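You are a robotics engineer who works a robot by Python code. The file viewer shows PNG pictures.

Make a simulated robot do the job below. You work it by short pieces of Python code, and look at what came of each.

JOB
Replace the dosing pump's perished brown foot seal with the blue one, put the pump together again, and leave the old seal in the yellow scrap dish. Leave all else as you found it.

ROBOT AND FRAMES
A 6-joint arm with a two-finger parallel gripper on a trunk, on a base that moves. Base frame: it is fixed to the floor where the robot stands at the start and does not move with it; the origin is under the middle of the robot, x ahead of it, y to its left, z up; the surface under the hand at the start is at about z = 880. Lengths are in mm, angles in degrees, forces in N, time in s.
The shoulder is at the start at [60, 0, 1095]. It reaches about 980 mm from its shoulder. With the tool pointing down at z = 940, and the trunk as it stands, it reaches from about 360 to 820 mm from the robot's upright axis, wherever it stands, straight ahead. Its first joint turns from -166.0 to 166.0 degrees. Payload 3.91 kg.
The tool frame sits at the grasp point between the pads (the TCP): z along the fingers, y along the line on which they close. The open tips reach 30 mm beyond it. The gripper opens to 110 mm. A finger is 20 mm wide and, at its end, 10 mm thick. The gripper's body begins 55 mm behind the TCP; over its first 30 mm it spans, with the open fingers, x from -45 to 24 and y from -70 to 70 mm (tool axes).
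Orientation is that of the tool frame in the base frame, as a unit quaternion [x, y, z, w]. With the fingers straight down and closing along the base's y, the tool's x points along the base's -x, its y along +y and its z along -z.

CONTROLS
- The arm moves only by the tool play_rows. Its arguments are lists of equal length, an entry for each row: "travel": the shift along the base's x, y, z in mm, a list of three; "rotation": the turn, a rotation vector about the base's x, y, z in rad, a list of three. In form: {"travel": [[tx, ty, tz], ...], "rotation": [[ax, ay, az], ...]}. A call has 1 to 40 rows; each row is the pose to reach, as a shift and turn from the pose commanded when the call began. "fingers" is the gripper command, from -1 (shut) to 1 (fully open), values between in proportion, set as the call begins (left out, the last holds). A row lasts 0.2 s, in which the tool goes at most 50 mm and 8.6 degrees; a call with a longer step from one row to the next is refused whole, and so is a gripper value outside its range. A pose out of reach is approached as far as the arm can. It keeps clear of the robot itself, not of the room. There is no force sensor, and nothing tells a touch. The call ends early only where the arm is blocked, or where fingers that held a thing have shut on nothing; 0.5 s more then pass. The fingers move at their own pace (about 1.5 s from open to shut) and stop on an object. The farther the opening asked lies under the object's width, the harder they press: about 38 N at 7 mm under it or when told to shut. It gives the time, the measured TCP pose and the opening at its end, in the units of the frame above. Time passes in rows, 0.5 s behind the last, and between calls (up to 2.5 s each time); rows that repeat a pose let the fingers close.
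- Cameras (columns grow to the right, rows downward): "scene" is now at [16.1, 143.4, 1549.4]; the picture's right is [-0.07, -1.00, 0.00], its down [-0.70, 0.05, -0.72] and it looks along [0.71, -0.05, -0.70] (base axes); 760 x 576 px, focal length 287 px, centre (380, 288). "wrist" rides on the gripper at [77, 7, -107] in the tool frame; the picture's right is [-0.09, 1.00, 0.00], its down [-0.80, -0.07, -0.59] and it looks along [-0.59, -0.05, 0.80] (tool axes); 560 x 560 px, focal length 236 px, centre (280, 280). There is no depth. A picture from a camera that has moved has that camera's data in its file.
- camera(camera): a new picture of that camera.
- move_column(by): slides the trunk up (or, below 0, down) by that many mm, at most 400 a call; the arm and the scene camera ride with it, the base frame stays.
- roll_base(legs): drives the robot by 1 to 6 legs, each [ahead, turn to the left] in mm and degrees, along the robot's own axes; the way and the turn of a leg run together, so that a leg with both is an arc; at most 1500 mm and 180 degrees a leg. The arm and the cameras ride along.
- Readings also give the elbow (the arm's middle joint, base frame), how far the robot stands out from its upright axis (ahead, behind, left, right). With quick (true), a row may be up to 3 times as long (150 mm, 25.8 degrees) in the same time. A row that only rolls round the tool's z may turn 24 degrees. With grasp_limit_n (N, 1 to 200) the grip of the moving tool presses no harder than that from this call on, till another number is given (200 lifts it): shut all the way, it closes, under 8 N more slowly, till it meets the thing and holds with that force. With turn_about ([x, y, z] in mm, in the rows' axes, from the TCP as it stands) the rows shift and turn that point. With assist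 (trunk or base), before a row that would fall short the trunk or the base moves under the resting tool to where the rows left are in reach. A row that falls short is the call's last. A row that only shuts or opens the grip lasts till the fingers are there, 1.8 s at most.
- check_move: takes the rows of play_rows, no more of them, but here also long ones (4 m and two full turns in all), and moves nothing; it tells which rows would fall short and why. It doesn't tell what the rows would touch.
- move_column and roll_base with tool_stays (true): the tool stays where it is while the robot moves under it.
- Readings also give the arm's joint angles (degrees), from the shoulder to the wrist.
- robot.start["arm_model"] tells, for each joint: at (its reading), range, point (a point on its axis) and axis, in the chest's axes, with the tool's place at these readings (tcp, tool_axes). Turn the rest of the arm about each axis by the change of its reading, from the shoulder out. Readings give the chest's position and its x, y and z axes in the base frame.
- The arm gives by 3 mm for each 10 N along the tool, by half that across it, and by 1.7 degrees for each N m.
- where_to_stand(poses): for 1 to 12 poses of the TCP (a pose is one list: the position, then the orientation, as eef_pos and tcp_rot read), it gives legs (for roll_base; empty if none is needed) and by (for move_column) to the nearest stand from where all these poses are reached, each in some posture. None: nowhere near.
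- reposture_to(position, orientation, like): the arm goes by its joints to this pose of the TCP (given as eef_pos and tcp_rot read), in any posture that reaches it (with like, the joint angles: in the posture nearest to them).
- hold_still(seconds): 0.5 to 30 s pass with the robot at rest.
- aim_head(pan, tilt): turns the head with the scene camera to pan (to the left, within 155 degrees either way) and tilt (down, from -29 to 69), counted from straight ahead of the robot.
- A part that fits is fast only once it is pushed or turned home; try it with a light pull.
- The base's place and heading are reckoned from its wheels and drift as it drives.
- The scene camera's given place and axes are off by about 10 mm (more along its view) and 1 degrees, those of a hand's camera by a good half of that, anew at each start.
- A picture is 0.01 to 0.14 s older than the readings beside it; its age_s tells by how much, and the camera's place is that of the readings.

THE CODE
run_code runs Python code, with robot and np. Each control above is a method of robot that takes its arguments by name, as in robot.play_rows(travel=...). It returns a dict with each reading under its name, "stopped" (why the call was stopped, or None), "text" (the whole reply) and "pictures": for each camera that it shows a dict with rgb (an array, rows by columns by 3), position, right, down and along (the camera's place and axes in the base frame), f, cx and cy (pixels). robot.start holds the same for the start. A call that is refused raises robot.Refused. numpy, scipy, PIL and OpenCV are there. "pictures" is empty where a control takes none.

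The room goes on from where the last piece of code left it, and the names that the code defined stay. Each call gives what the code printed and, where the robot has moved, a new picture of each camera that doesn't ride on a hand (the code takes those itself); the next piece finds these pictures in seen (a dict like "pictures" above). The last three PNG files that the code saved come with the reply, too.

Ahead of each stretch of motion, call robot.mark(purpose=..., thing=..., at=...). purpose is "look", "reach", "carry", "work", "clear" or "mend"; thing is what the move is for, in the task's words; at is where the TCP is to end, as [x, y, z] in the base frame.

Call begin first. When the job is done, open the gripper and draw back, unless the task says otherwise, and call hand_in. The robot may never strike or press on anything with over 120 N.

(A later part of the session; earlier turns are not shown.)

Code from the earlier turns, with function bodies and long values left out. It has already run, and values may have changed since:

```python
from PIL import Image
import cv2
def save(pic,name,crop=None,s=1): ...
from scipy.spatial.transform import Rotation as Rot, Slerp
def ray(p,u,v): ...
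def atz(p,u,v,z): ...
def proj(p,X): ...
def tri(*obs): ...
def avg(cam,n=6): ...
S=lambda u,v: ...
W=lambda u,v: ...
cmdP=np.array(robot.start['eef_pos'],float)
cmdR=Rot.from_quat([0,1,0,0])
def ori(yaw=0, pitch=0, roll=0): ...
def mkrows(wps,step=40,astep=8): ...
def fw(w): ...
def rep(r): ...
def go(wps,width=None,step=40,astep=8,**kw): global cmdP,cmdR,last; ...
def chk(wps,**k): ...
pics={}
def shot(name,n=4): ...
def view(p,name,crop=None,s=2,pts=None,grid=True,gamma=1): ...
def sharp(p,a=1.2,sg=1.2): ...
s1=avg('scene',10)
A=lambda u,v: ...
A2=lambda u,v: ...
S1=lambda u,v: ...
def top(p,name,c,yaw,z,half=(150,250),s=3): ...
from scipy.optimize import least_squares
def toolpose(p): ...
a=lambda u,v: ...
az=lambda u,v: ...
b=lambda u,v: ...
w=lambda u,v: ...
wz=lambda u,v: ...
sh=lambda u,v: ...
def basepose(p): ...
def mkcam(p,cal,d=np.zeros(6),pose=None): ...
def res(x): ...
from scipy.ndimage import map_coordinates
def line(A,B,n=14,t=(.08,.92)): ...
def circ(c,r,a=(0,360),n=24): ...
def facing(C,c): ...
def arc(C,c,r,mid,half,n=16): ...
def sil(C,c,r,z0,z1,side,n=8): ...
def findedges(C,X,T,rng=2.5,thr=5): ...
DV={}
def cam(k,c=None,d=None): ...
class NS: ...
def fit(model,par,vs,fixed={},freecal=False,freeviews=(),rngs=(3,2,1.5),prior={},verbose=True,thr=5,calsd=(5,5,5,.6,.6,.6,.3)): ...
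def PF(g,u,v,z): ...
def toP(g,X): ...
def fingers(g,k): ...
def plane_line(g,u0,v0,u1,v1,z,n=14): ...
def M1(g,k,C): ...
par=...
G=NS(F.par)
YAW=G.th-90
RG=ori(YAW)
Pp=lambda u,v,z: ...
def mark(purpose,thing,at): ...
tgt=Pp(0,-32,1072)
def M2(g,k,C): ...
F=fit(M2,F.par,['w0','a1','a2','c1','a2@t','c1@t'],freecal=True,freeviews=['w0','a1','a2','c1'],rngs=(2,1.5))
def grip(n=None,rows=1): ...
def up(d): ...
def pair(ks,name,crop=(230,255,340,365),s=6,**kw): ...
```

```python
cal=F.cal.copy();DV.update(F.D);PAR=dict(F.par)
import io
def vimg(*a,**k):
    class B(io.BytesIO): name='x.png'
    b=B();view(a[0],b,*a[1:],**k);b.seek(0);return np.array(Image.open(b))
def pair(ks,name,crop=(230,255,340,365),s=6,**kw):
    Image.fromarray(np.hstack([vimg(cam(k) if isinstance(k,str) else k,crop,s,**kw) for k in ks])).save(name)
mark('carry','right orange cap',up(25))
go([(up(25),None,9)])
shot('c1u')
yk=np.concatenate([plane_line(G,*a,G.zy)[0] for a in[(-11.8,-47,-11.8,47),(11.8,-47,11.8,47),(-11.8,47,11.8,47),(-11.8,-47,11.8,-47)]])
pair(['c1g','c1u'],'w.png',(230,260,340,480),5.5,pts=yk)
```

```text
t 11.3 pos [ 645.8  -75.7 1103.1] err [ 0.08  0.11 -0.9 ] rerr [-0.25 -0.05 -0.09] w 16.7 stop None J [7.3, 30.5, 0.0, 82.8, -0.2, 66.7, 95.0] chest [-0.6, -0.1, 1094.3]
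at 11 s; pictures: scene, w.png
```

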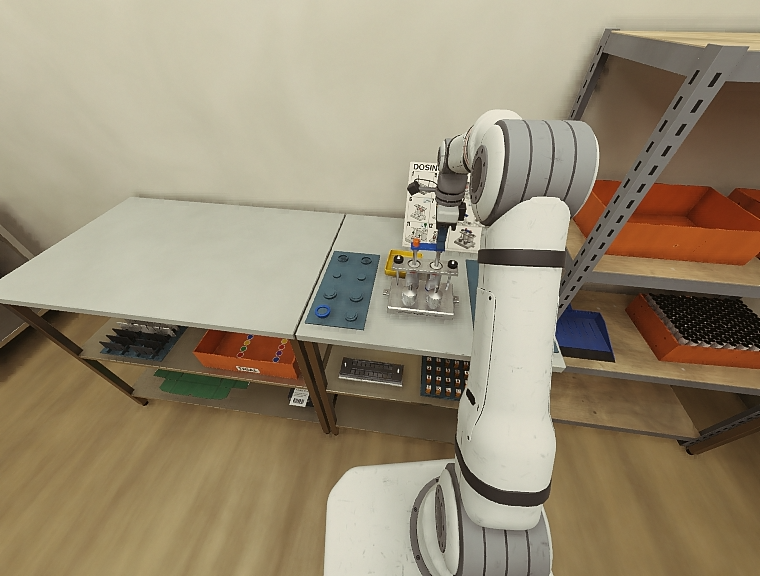

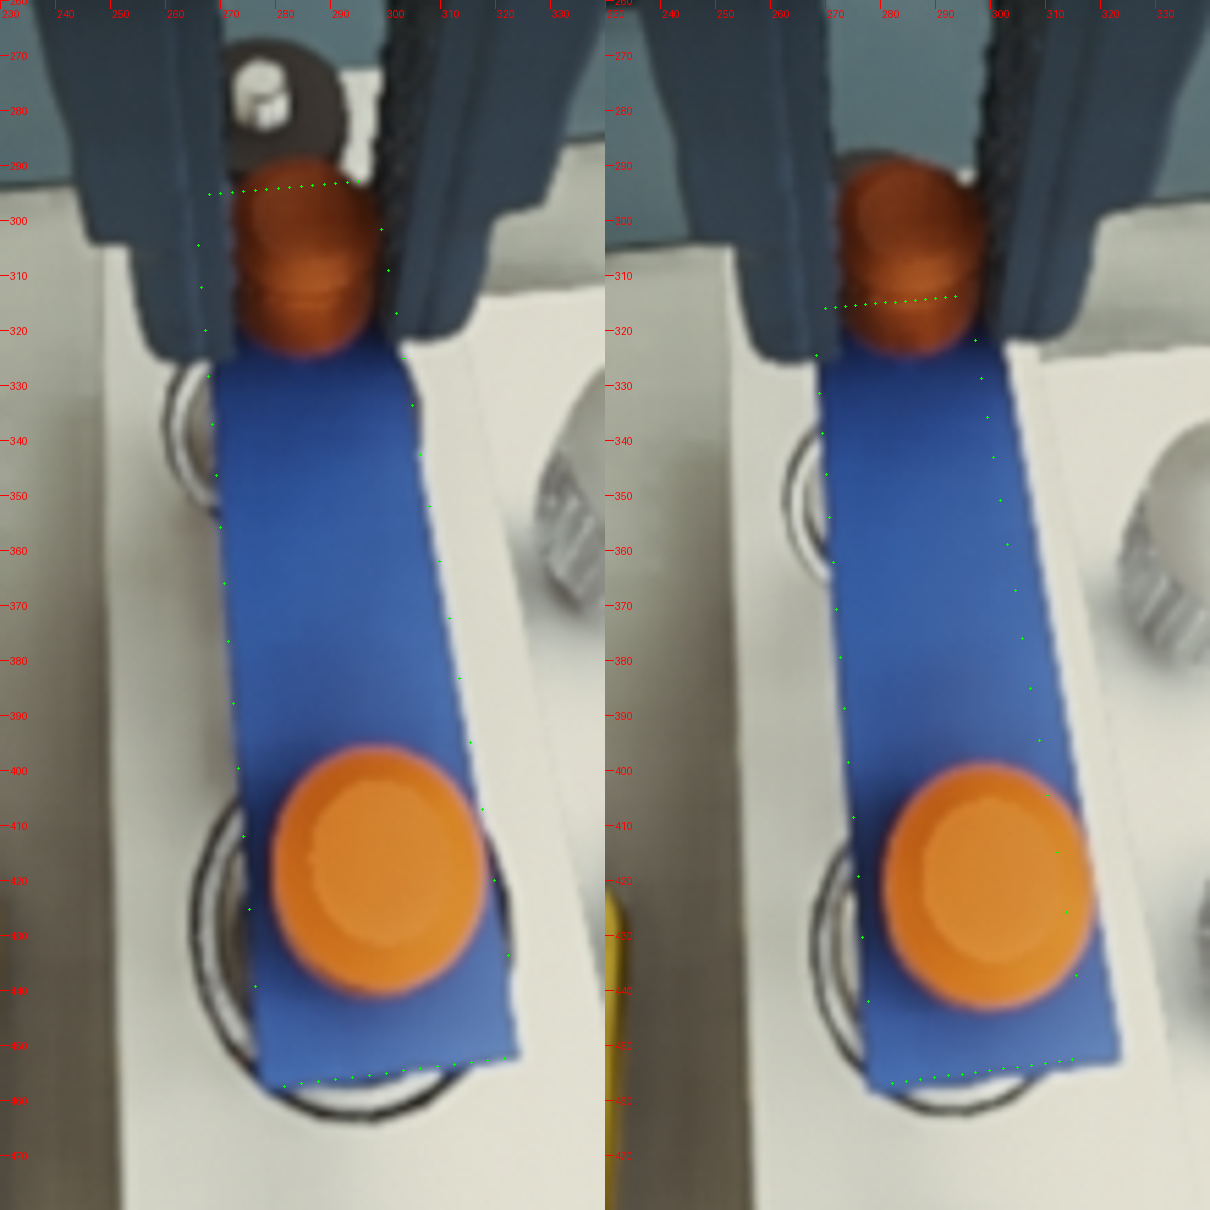

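```python
s3=avg('scene',10);pics['s3']=s3
pair([pics['s1'],s3],'s.png',(385,220,465,320),9)
shot('c1u',10)
view(sharp(pics['c1u']),'w.png',(0,220,560,560),2.5)
view(sharp(pics['a2']),'w2.png',(0,200,140,400),7)
```

```text
at 11 s; pictures: s.png, w.png, w2.png
```

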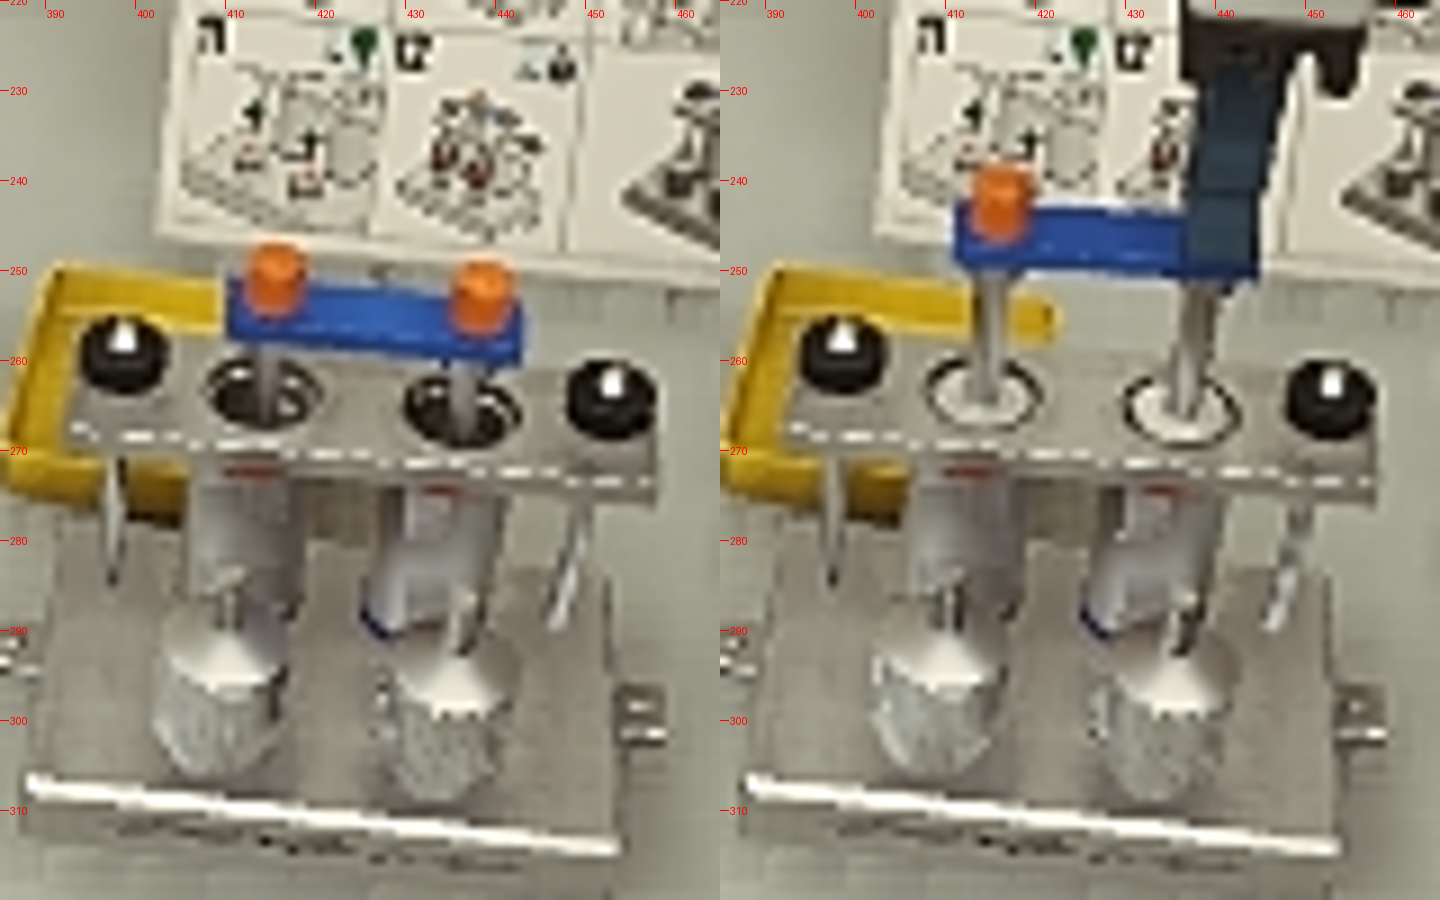

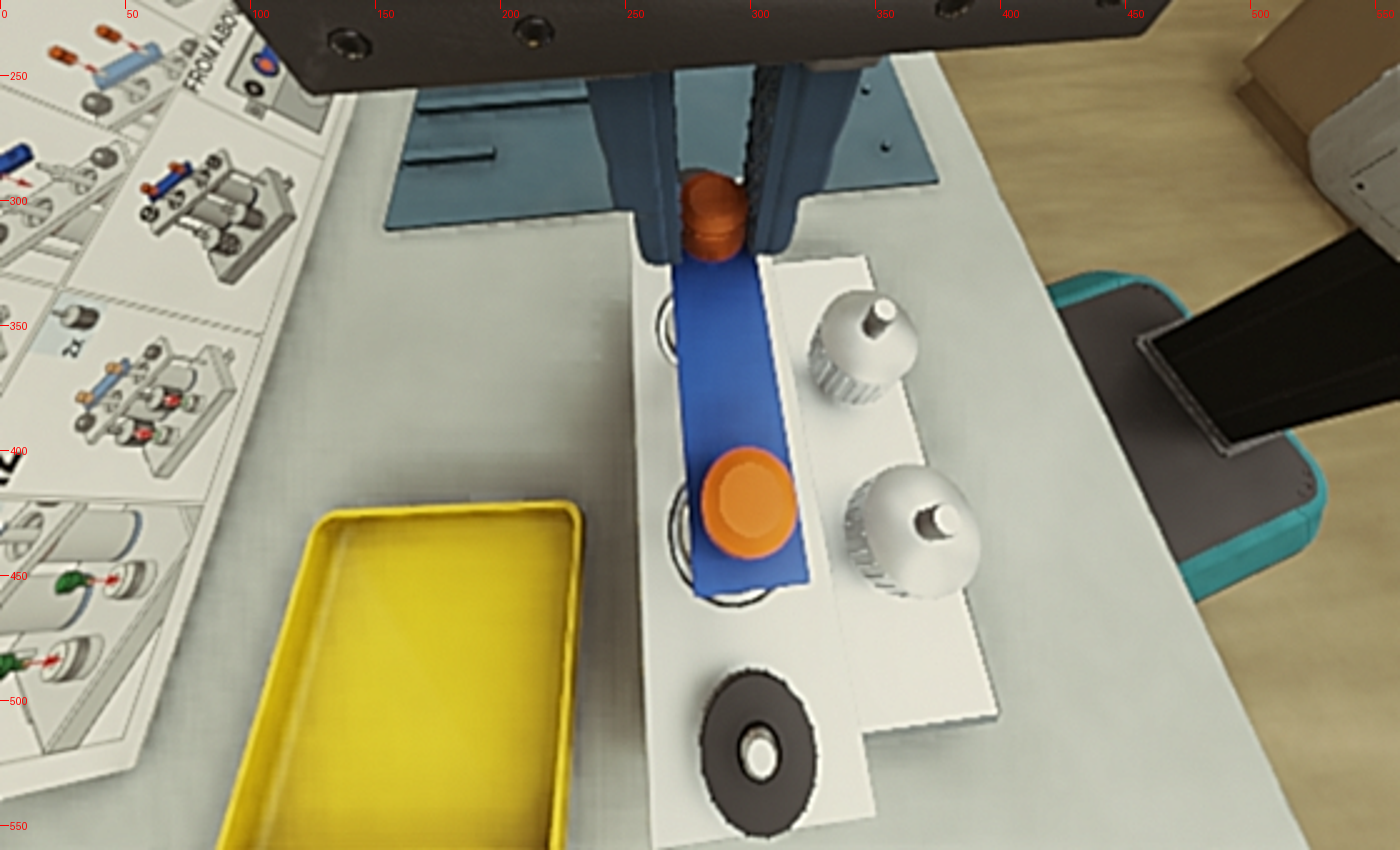

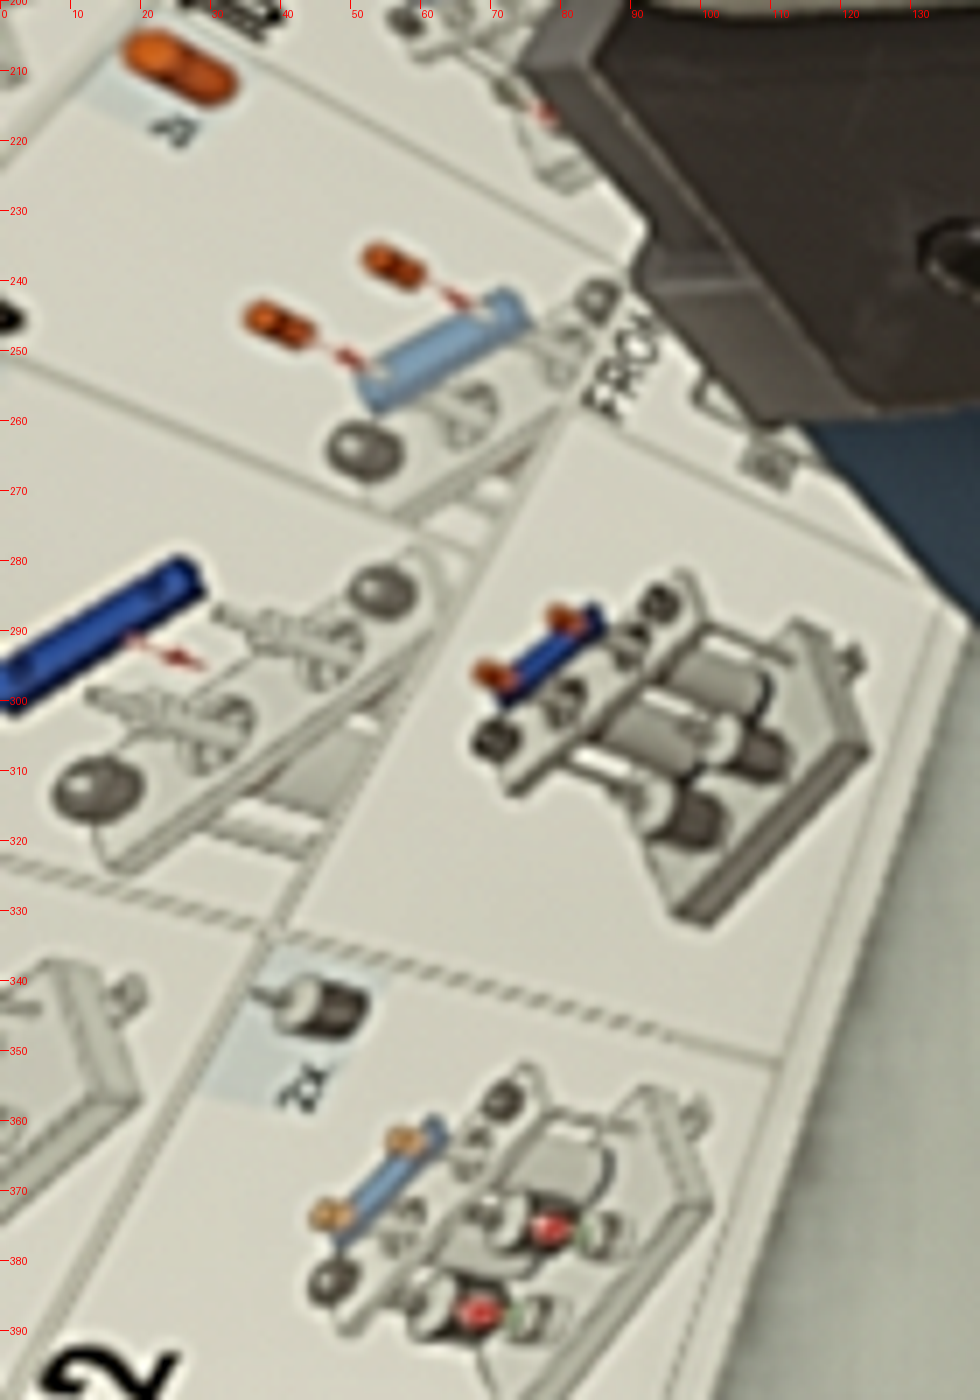

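```python
mark('mend','yoke with both pistons',Pp(0,-32,1072))
go([(Pp(0,-32,1078),None,9),(Pp(0,-32,1072),None,3)])
mark('reach','yoke with both pistons',Pp(0,0,1054))
go([(cmdP,)],width=42)
go([(Pp(0,-14,1066),None,12),(Pp(0,0,1054),None,10)])
shot('y1');view(cam('y1'),'w.png',(200,240,400,540),4,pts=yk)
chk([(Pp(160,-268,1050),),(Pp(160,-268,918),)])
```

```text
t 12.6 pos [ 648.   -75.7 1072.2] err [2.28 0.11 0.2 ] rerr [-0.23  0.11 -0.09] w 16.7 stop None J [7.3, 32.2, 0.0, 85.1, -0.2, 62.6, 95.0] chest [-0.6, -0.1, 1094.4]
t 13.4 pos [ 646.6  -76.3 1070.4] err [ 0.88 -0.49 -1.6 ] rerr [-0.25 -0.05 -0.09] w 41.7 stop None J [7.3, 32.1, 0.0, 85.3, -0.2, 62.5, 95.0] chest [-0.7, -0.1, 1094.3]
t 14.6 pos [ 652.9  -44.3 1052.8] err [ 0.39  0.23 -1.2 ] rerr [-0.23  0.11 -0.09] w 41.7 stop None J [4.2, 33.8, 0.0, 85.6, -0.2, 60.6, 98.1] chest [-0.7, -0.1, 1094.3]
12 would fall short: row 8, 9, 10 (row 8: the arm is stretched; short by 20.0 mm and 0.0 degrees; another posture of the arm reaches the last pose; with assist the robot looks for a place from which the rows are in reach)
at 15 s; pictures: scene, w.png
```

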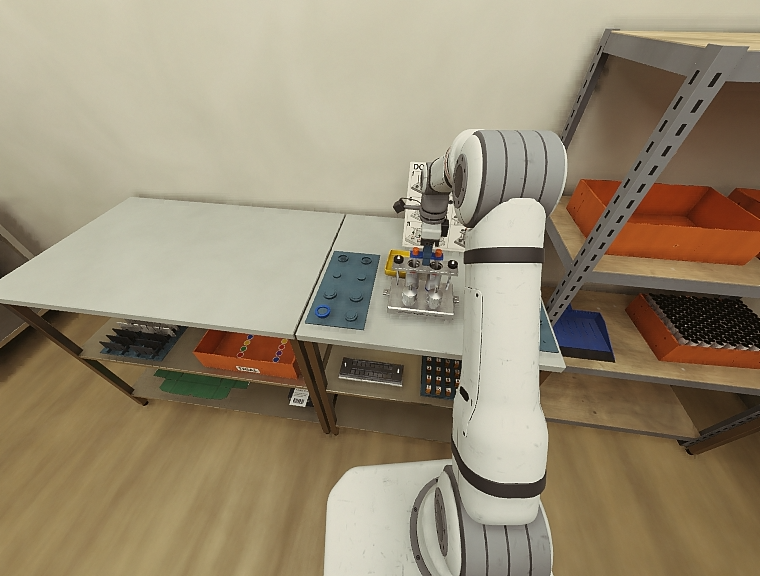

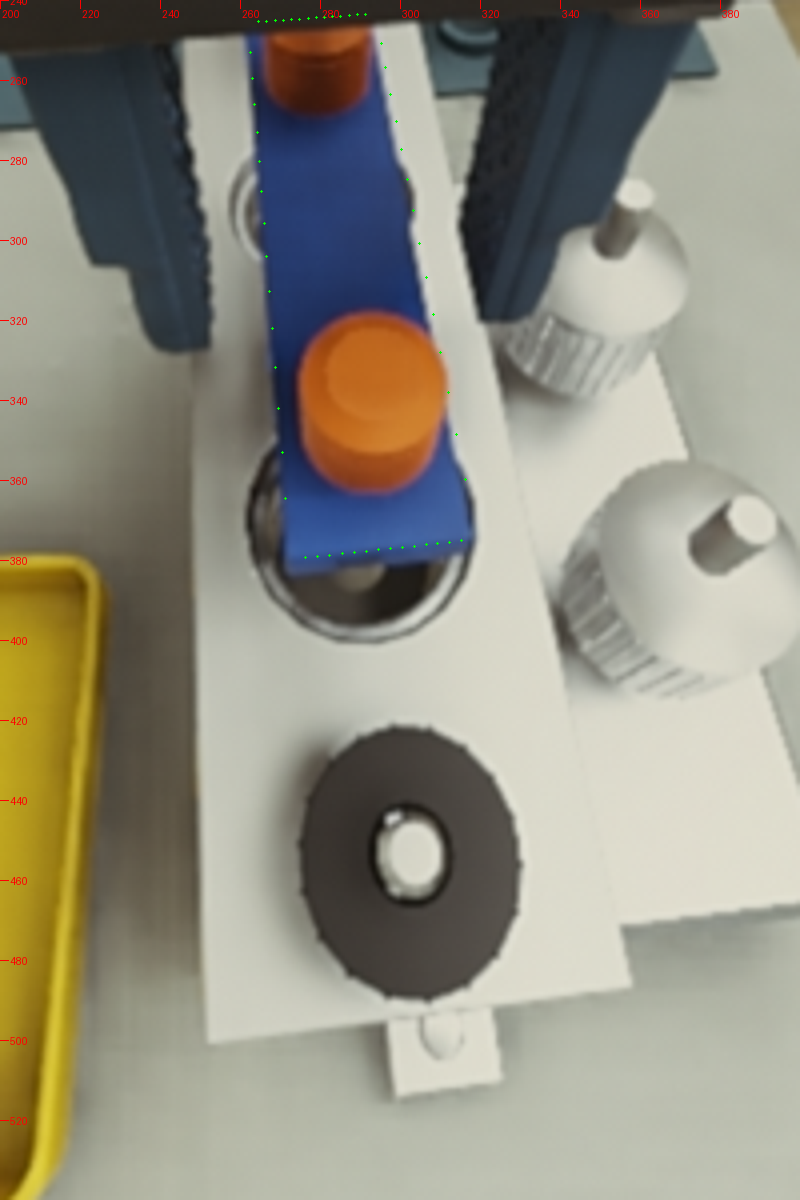

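```python
mark('work','yoke with both pistons',Pp(0,0,1154))
grip()
shot('y1g')
go([(up(8),None,4),(up(100),None,13)])
shot('y2',8);view(sharp(cam('y2')),'w.png',(200,240,400,540),4)
s4=avg('scene',10);pics['s4']=s4
view(s4,'s.png',(385,200,465,320),9)
```

```text
t 15.4 pos [ 652.4  -44.3 1053.1] err [-0.11  0.23 -0.9 ] rerr [-0.23  0.11 -0.09] w 22.6 stop None J [4.2, 33.7, 0.0, 85.7, -0.2, 60.6, 98.1] chest [-0.7, -0.1, 1094.3]
t 17.9 pos [ 652.6  -44.7 1154.5] err [ 0.09 -0.17  0.5 ] rerr [-0.23  0.11 -0.09] w 22.6 stop None J [4.2, 29.2, 0.0, 76.9, -0.2, 73.9, 98.0] chest [-0.5, -0.1, 1094.3]
at 18 s; pictures: scene, w.png, s.png
```

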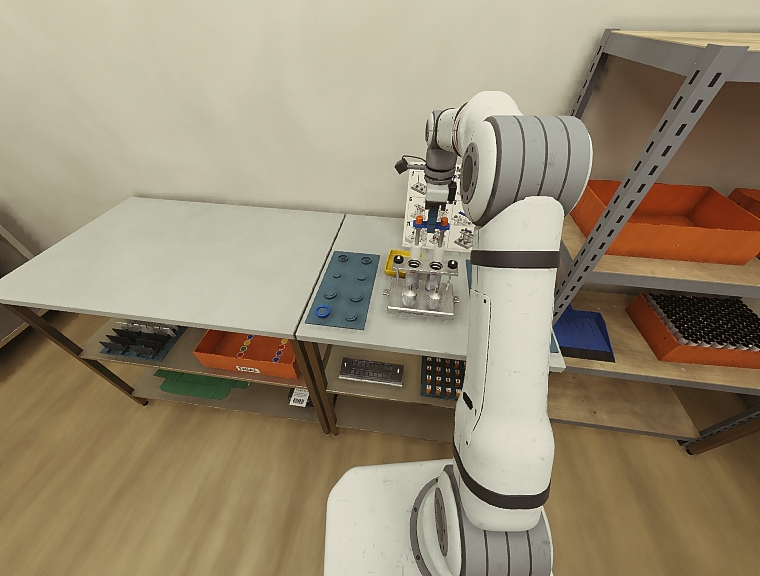

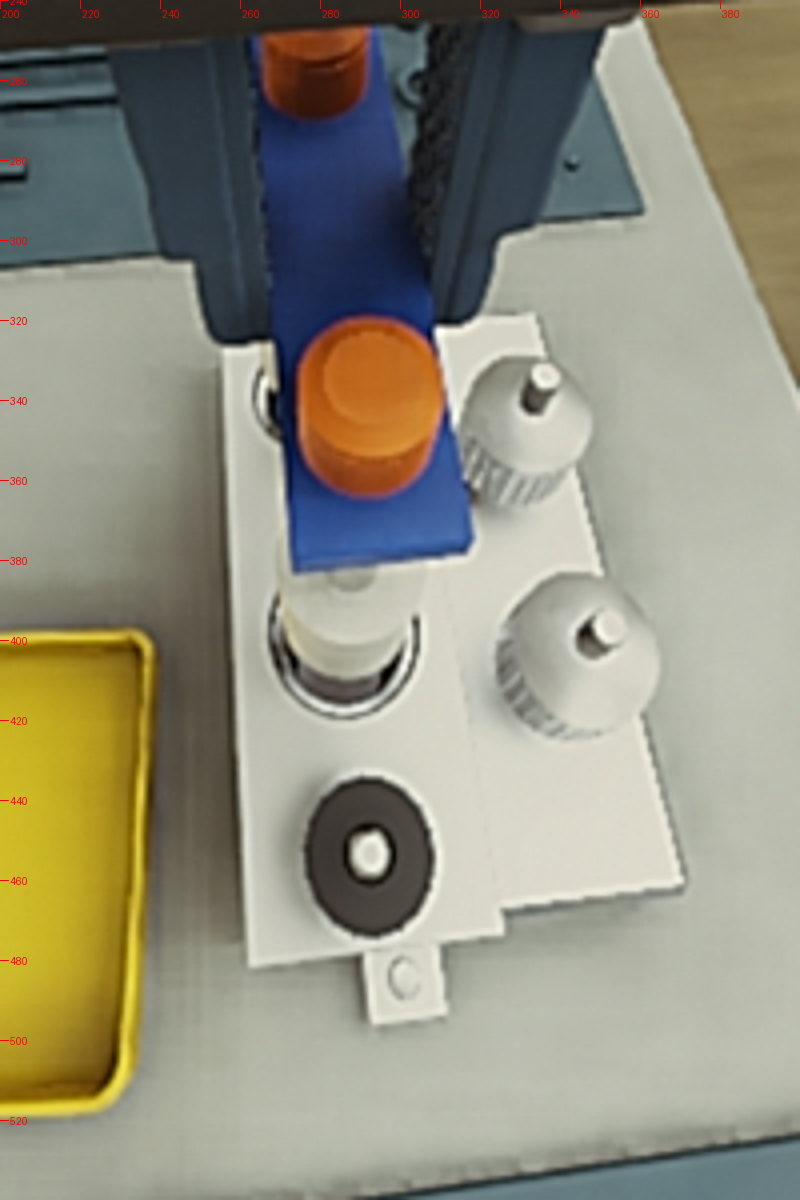

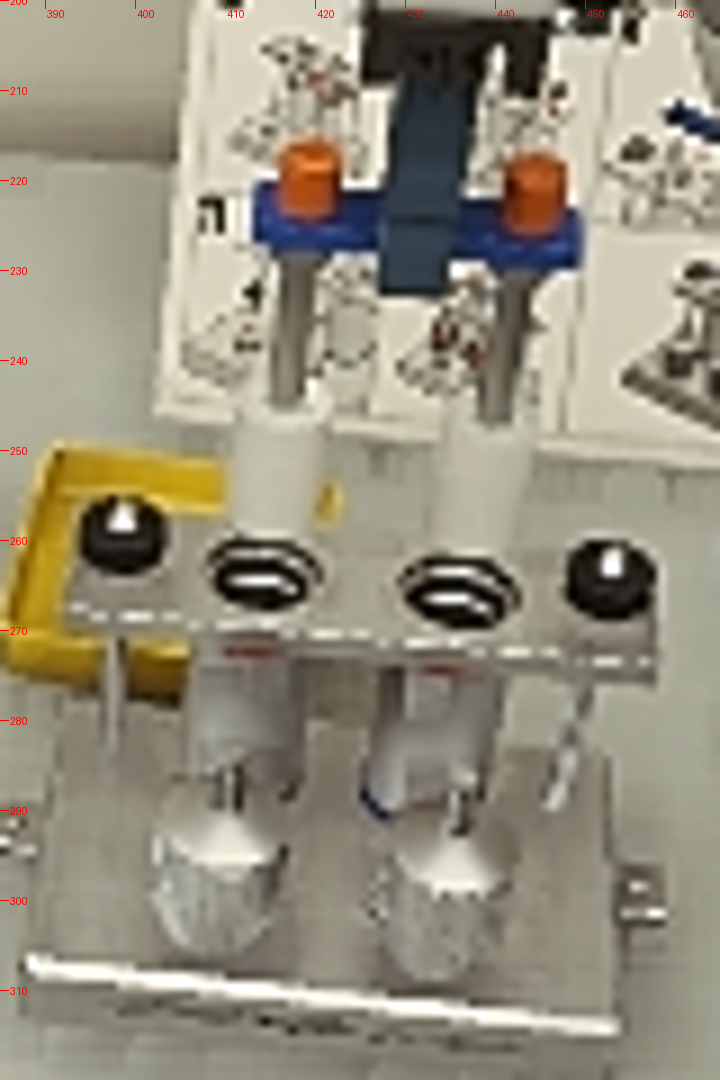

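```python
G=NS({**PAR,'th':G.th,'ox':G.ox,'oy':G.oy})
s_=lambda u,v:(300+u/7,235+v/7)
SO=[(Pp(G.mf,G.ml,G.zm),s_(447,663)),(Pp(G.mf,G.mll,G.zm),s_(35,617)),(Pp(173,G.mll,G.zm),s_(239,113)),(Pp(173,G.ml,G.zm),s_(562,141)),(Pp(G.mrb,G.mr,G.zm),s_(1160,172)),(Pp(G.mf,G.mr,G.zm),s_(1228,758)),
(Pp(G.bf,G.bl,G.zb),s_(615,502)),(Pp(G.bf,-G.bl,G.zb),s_(1077,553)),(Pp(0,32,1048),s_(810,112)),(Pp(0,-32,1048),s_(969,126)),(Pp(0,78,1011),s_(691,171)),(Pp(0,-78,1011),s_(1070,205)),(Pp(0,32,G.zp),s_(801,201)),(Pp(0,-32,G.zp),s_(954,215))]
def scam(p,x):
    q=dict(p);R=Rot.from_rotvec(np.radians(x[3:6]));q.update(position=p['position']+x[:3],right=R.apply(p['right']),down=R.apply(p['down']),along=R.apply(p['along']));return q
o=least_squares(lambda x:np.r_[np.ravel([(proj(scam(s1,x),X)-uv)/.3 for X,uv in SO]),x/np.array([12,12,12,1,1,1])],np.zeros(6));print(o.x,o.fun*.3)
SC=scam(s1,o.x)
def scene(name,n=8):
    p=avg('scene',n);q=dict(SC);q['rgb']=p['rgb'];q['raw']=p['position'];pics[name]=q;return q
q=dict(SC);q['rgb']=s4['rgb']
for z in (1012,1016,1020,1024):print(z,proj(q,Pp(-13,33,z)),proj(q,Pp(-13,-31,z)),proj(cam('y2'),Pp(0,33+13,z)))
print([ (z,proj(cam('y2'),Pp(0,33+13.5,z))) for z in (1055,1060,1065)])
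pts=np.concatenate([circ(Pp(0,v,z),13.5)[0] for v in(33,-31) for z in(1018,1062)])
pair([q,q],'s.png',(400,235,450,280),14);view(q,'s.png',(400,235,450,280),22,pts=pts)
view(sharp(cam('y2')),'w.png',(255,370,320,430),14,pts=np.r_[pts,circ(Pp(0,32,G.zp),18)[0],circ(Pp(0,32,G.zp),14)[0]],gamma=2)
```

```text
[ 5.08 -6.85 -6.15 -0.14  0.59 -0.1 ] [ 0.29  0.38 -0.68 -0.02  0.04 -0.02  0.5   0.2  -0.1  -0.15 -0.4  -0.27  0.34 -0.07 -0.   -0.29 -0.   -0.08  0.2  -0.07  0.1   0.22  0.03  0.31 -0.16 -0.08
 -0.02 -0.05  0.13 -0.17 -0.15 -0.04  0.18 -0.03]
1012 [413.99 263.64] [436.43 265.71] [287.85 411.73]
1016 [414.11 262.57] [436.63 264.64] [287.97 411.11]
1020 [414.23 261.49] [436.83 263.56] [288.09 410.47]
1024 [414.36 260.4 ] [437.04 262.47] [288.22 409.81]
[(1055, array([289.45, 404.63])), (1060, array([289.67, 403.55])), (1065, array([289.9 , 402.42]))]
at 18 s; pictures: s.png, w.png
```

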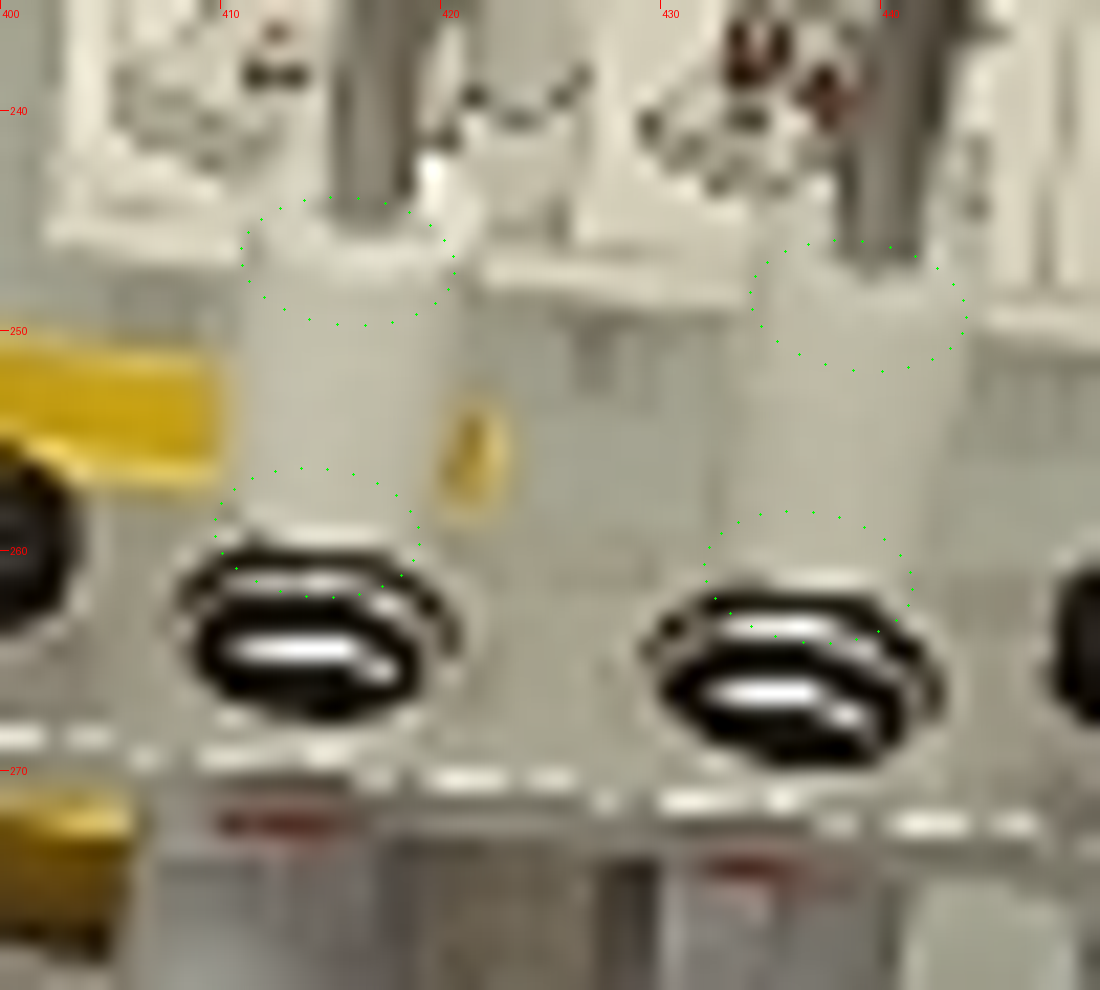

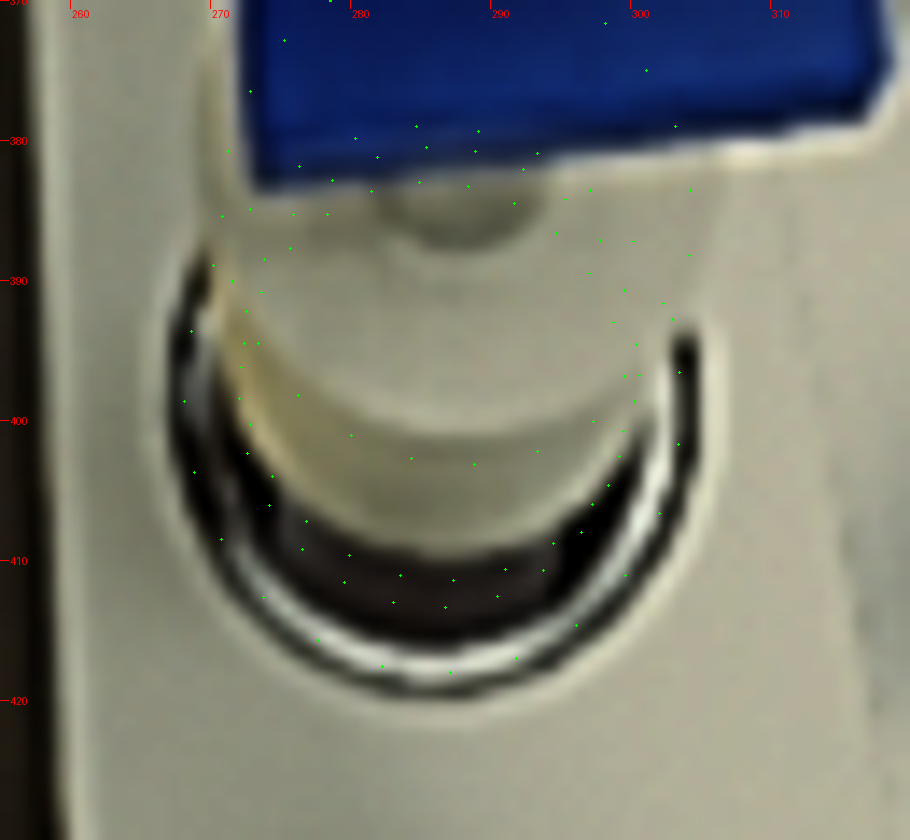

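```python
UP_=(125,-85)
mark('carry','yoke with both pistons',Pp(*UP_,1009))
go([(Pp(15,-8,1154),None,18),(Pp(65,-40,1146),None,30),(Pp(105,-70,1105),None,33),(Pp(*UP_,1050),None,31),(Pp(*UP_,1022),None,14)])
shot('y3',8);view(sharp(cam('y3')),'w.png',(0,220,560,560),2.5)
q=scene('s5');view(q,'s.png',(400,205,480,300),10,pts=np.concatenate([circ(Pp(125,-85+v,z),13.5)[0] for v in(32,-32) for z in(892,)]))
```

```text
t 20.0 pos [ 755.2 -154.  1021.8] err [-1.43  0.12 -0.2 ] rerr [-0.25 -0.05 -0.09] w 22.6 stop None J [12.4, 54.5, 0.0, 52.0, -0.2, 73.4, 89.8] chest [-0.7, -0.1, 1094.3]
at 20 s; pictures: scene, w.png, s.png
```

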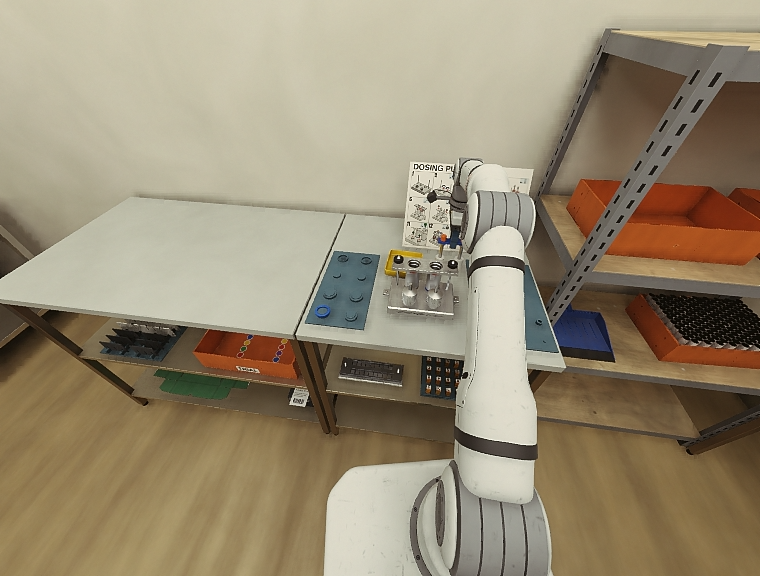

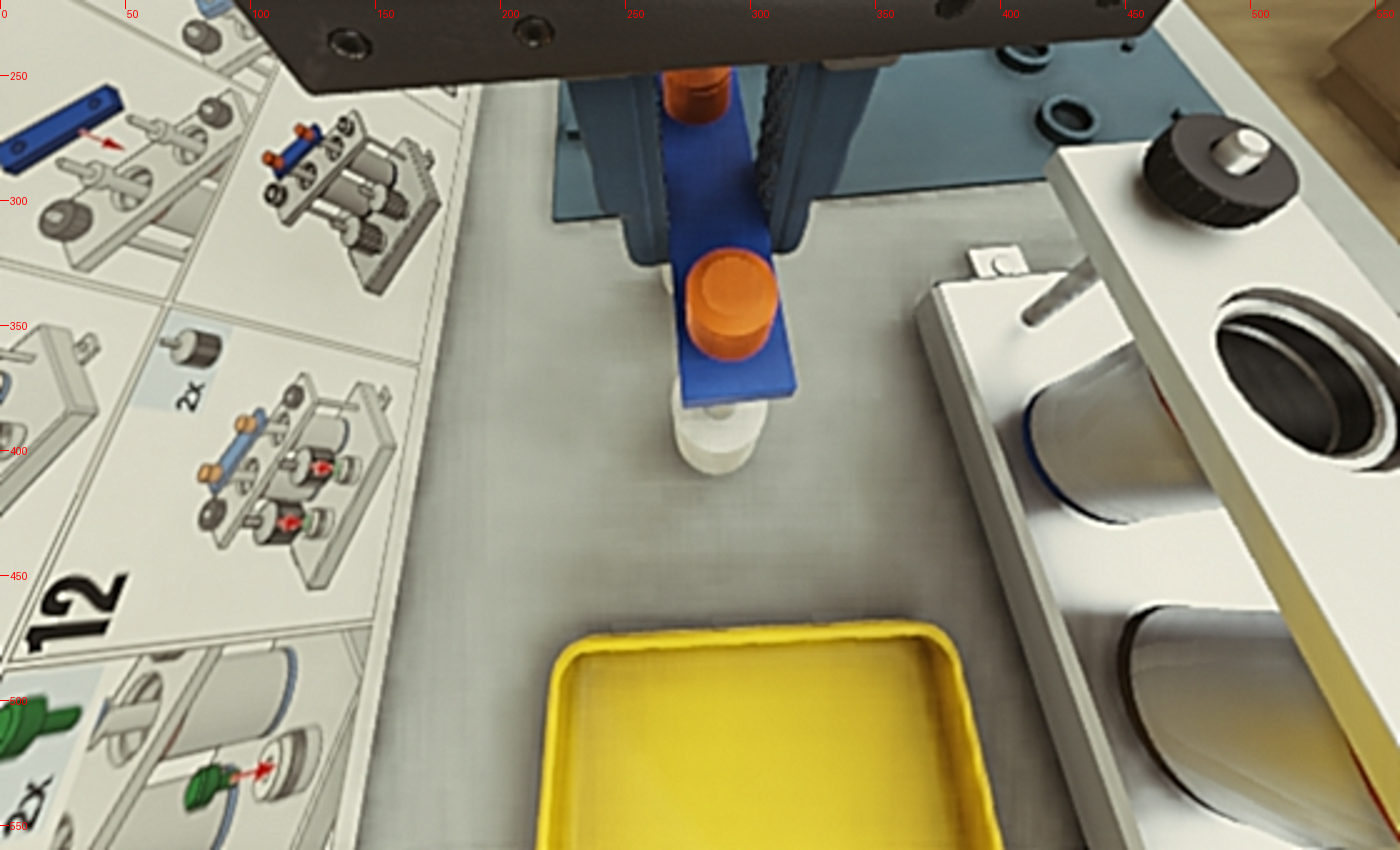

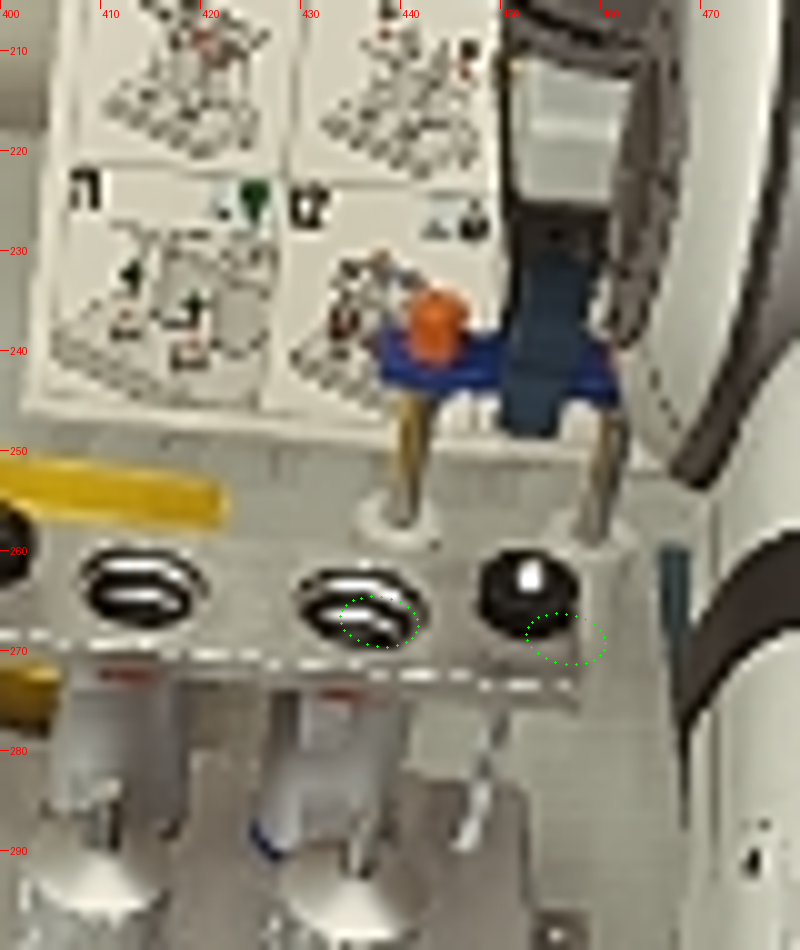

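```python
def patch(u0,u1,v0,v1,z,d=1.0):
    U,V=np.meshgrid(np.arange(u0,u1,d),np.arange(v0,v1,d));return np.stack(PF(G,U.ravel(),V.ravel(),np.full(U.size,float(z))),-1) if False else np.array(PF(G,U.ravel(),V.ravel(),np.full(U.size,float(z)))).T
def feat(p):
    x=np.log(p['rgb'].astype(np.float32).mean(2)+20);return cv2.GaussianBlur(x,(0,0),1.2)-cv2.GaussianBlur(x,(0,0),5)
def disp(ka,kb,X,rot=True):
    """true motion of the tool from ka to kb minus the commanded one (pump axes)"""
    A_,B_=pics[ka],pics[kb];Ca=mkcam(A_,cal,pose=(A_['cmd'],A_['cmdR']));Cb=lambda d:mkcam(B_,cal,d,pose=(B_['cmd'],B_['cmdR']))
    ua=proj(Ca,X);ub=proj(Cb(np.zeros(6)),X);ok=np.all((ua>6)&(ua<554)&(ub>6)&(ub<554),1)&(ua[:,1]>262)&(ub[:,1]>262);X=X[ok]
    fa,fb=feat(A_),feat(B_);sm=lambda f,u:map_coordinates(f,[u[:,1]-.5,u[:,0]-.5],order=1,mode='nearest').astype(float)
    ia=sm(fa,ua[ok]);best=None
    for z0 in(0,-4,4):
        o=least_squares(lambda d:np.r_[(sm(fb,proj(Cb(d),X))-ia)/.03,d[3:]/(.02 if rot else 1e-4)],[1e-2,1e-2,z0+1e-2,0,0,0],loss='soft_l1',max_nfev=40)
        if best is None or o.cost<best.cost:best=o
    d=best.x;R=Rot.from_euler('z',-G.th,degrees=True);print(ka,'->',kb,'lag uvz',R.apply(d[:3]),'rot',R.apply(d[3:]),'cost',round(best.cost/len(X),3));return d
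go([(Pp(*UP_,1009),None,3.5)])
shot('y4')
XX=np.r_[patch(-10,26,-93,0,1001),patch(15,40,-100,50,909),patch(100,200,-5,10,900),patch(-100,60,-160,-150,883,2)]
disp('y3','y4',XX)
pair(['y3','y4'],'w.png',(240,240,340,430),6)
```

```text
t 21.5 pos [ 757.3 -154.3 1007.8] err [ 0.67 -0.18 -1.2 ] rerr [-0.23  0.11 -0.09] w 22.6 stop None J [12.4, 55.2, 0.0, 52.8, -0.2, 72.0, 89.8] chest [-0.7, -0.1, 1094.3]
y3 -> y4 lag uvz [ 0.02 -0.08  0.28] rot [ 0.04 -0.07  0.03] cost 0.469
at 22 s; pictures: scene, w.png
```

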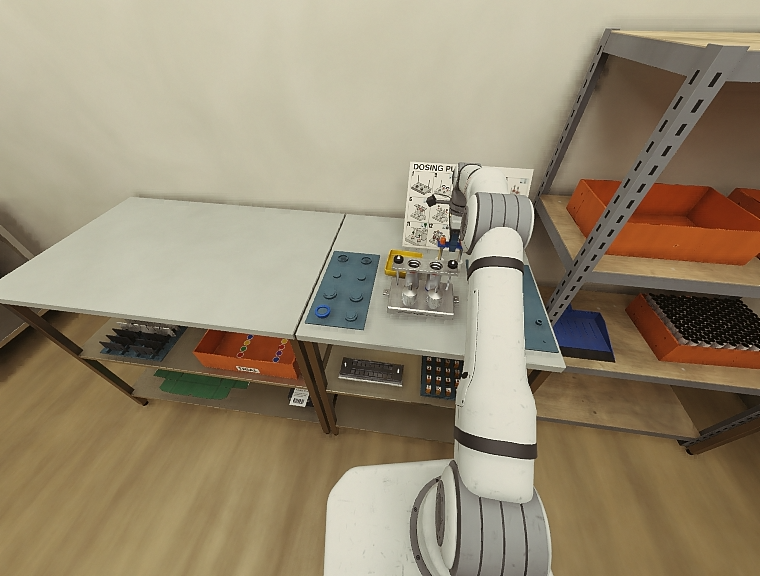

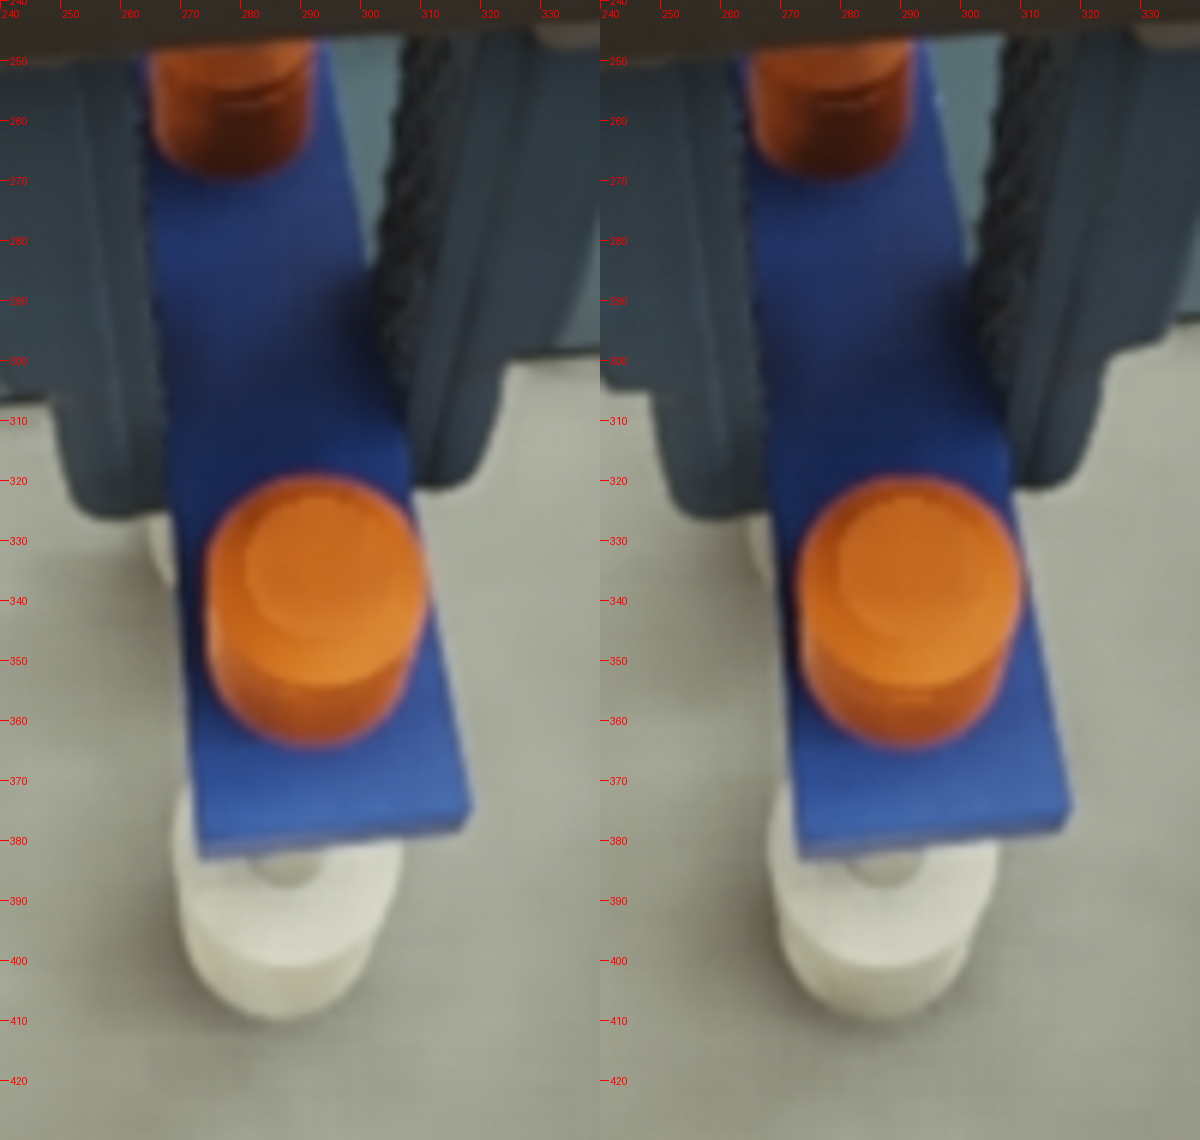

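```python
go([(Pp(*UP_,1007.7),)])
shot('y5');disp('y4','y5',XX)
pair(['y4','y5'],'w.png',(240,240,340,430),6)
```

```text
t 22.2 pos [ 757.6 -154.5 1008.3] err [ 0.97 -0.38  0.6 ] rerr [-0.23  0.11 -0.09] w 22.6 stop None J [12.4, 55.3, 0.0, 52.7, -0.2, 72.0, 89.8] chest [-0.6, -0.1, 1094.3]
y4 -> y5 lag uvz [0.   0.   0.54] rot [ 0.05  0.05 -0.01] cost 0.076
at 22 s; pictures: scene, w.png
```

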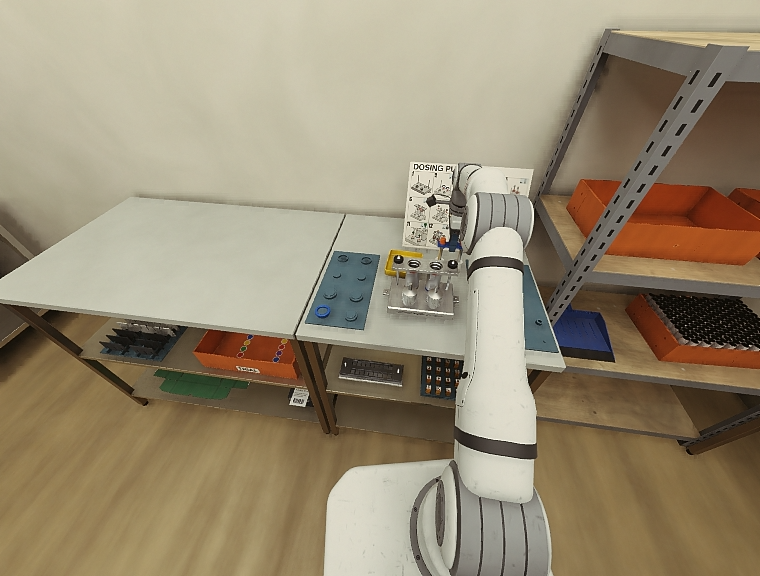

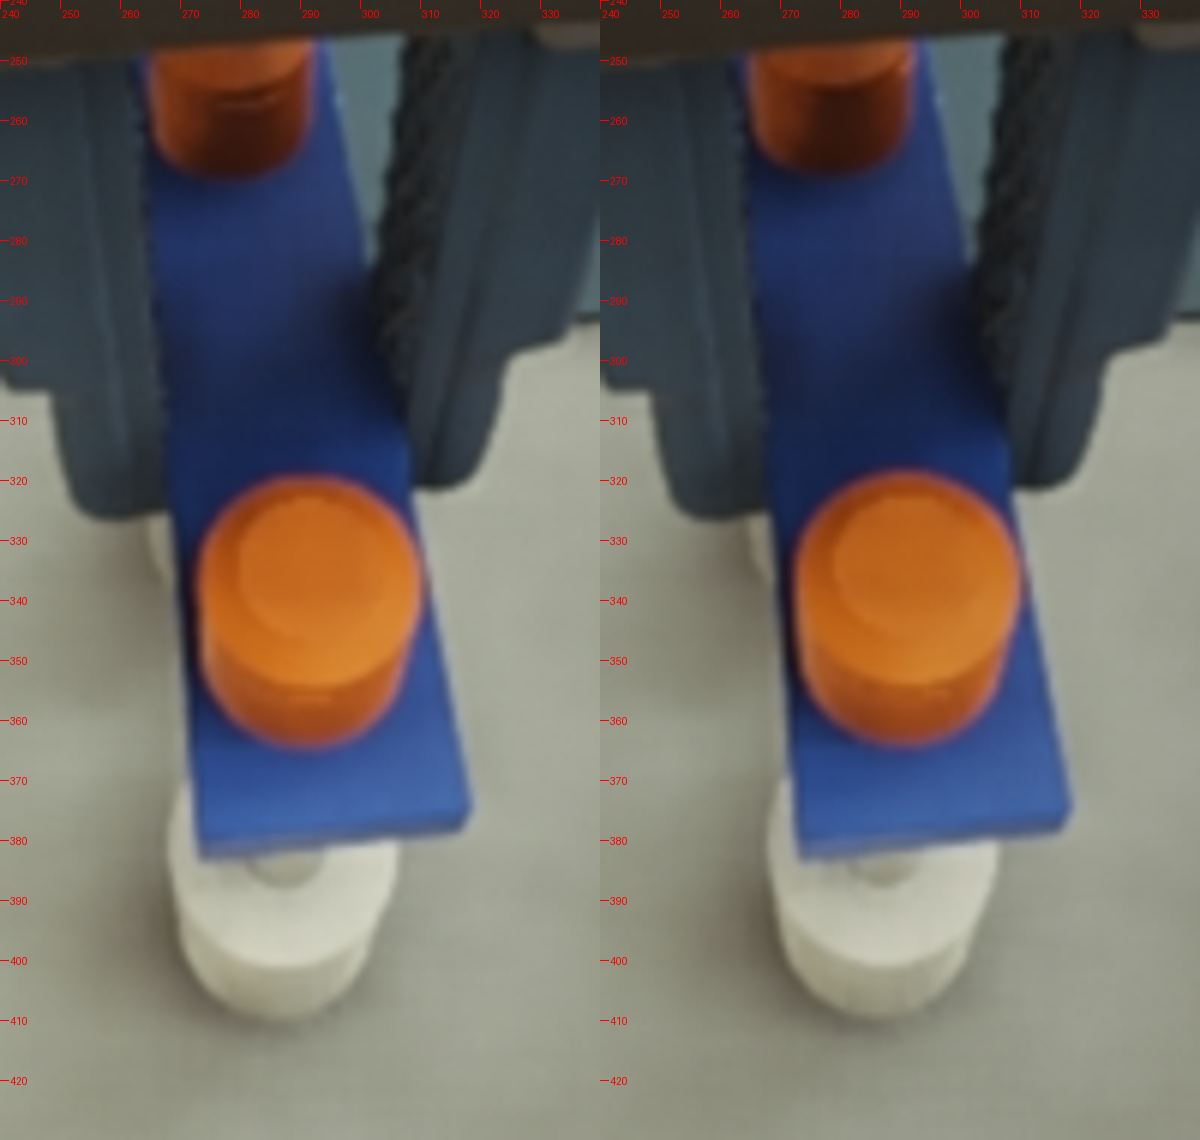

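```python
mark('clear','yoke with both pistons',Pp(*UP_,1062))
go([(cmdP,)],width=36)
shot('y6',8);disp('y5','y6',XX)
pair(['y5','y6'],'w.png',(240,240,340,430),6)
C=cam('y6')
pts=np.concatenate([circ(Pp(0,-78,z),14)[0] for z in(1016.5,1006)]+[circ(Pp(0,-78,1023),3.8,n=10)[0]]+[plane_line(G,27.8,-95,27.8,95,z,30)[0] for z in(1001.4,993.4)]+[circ(Pp(0,v,909.6),22,(-100,100))[0] for v in(-32,32)])
view(sharp(C),'w2.png',(360,250,560,560),4.2,pts=pts,gamma=.7)
```

```text
t 23.0 pos [ 757.4 -154.5 1008. ] err [ 0.77 -0.38  0.3 ] rerr [-0.23  0.11 -0.09] w 35.7 stop None J [12.4, 55.3, 0.0, 52.8, -0.2, 71.9, 89.8] chest [-0.7, -0.1, 1094.3]
y5 -> y6 lag uvz [-0.05  0.06 -0.15] rot [-0.01  0.02 -0.  ] cost 0.057
at 23 s; pictures: scene, w.png, w2.png
```

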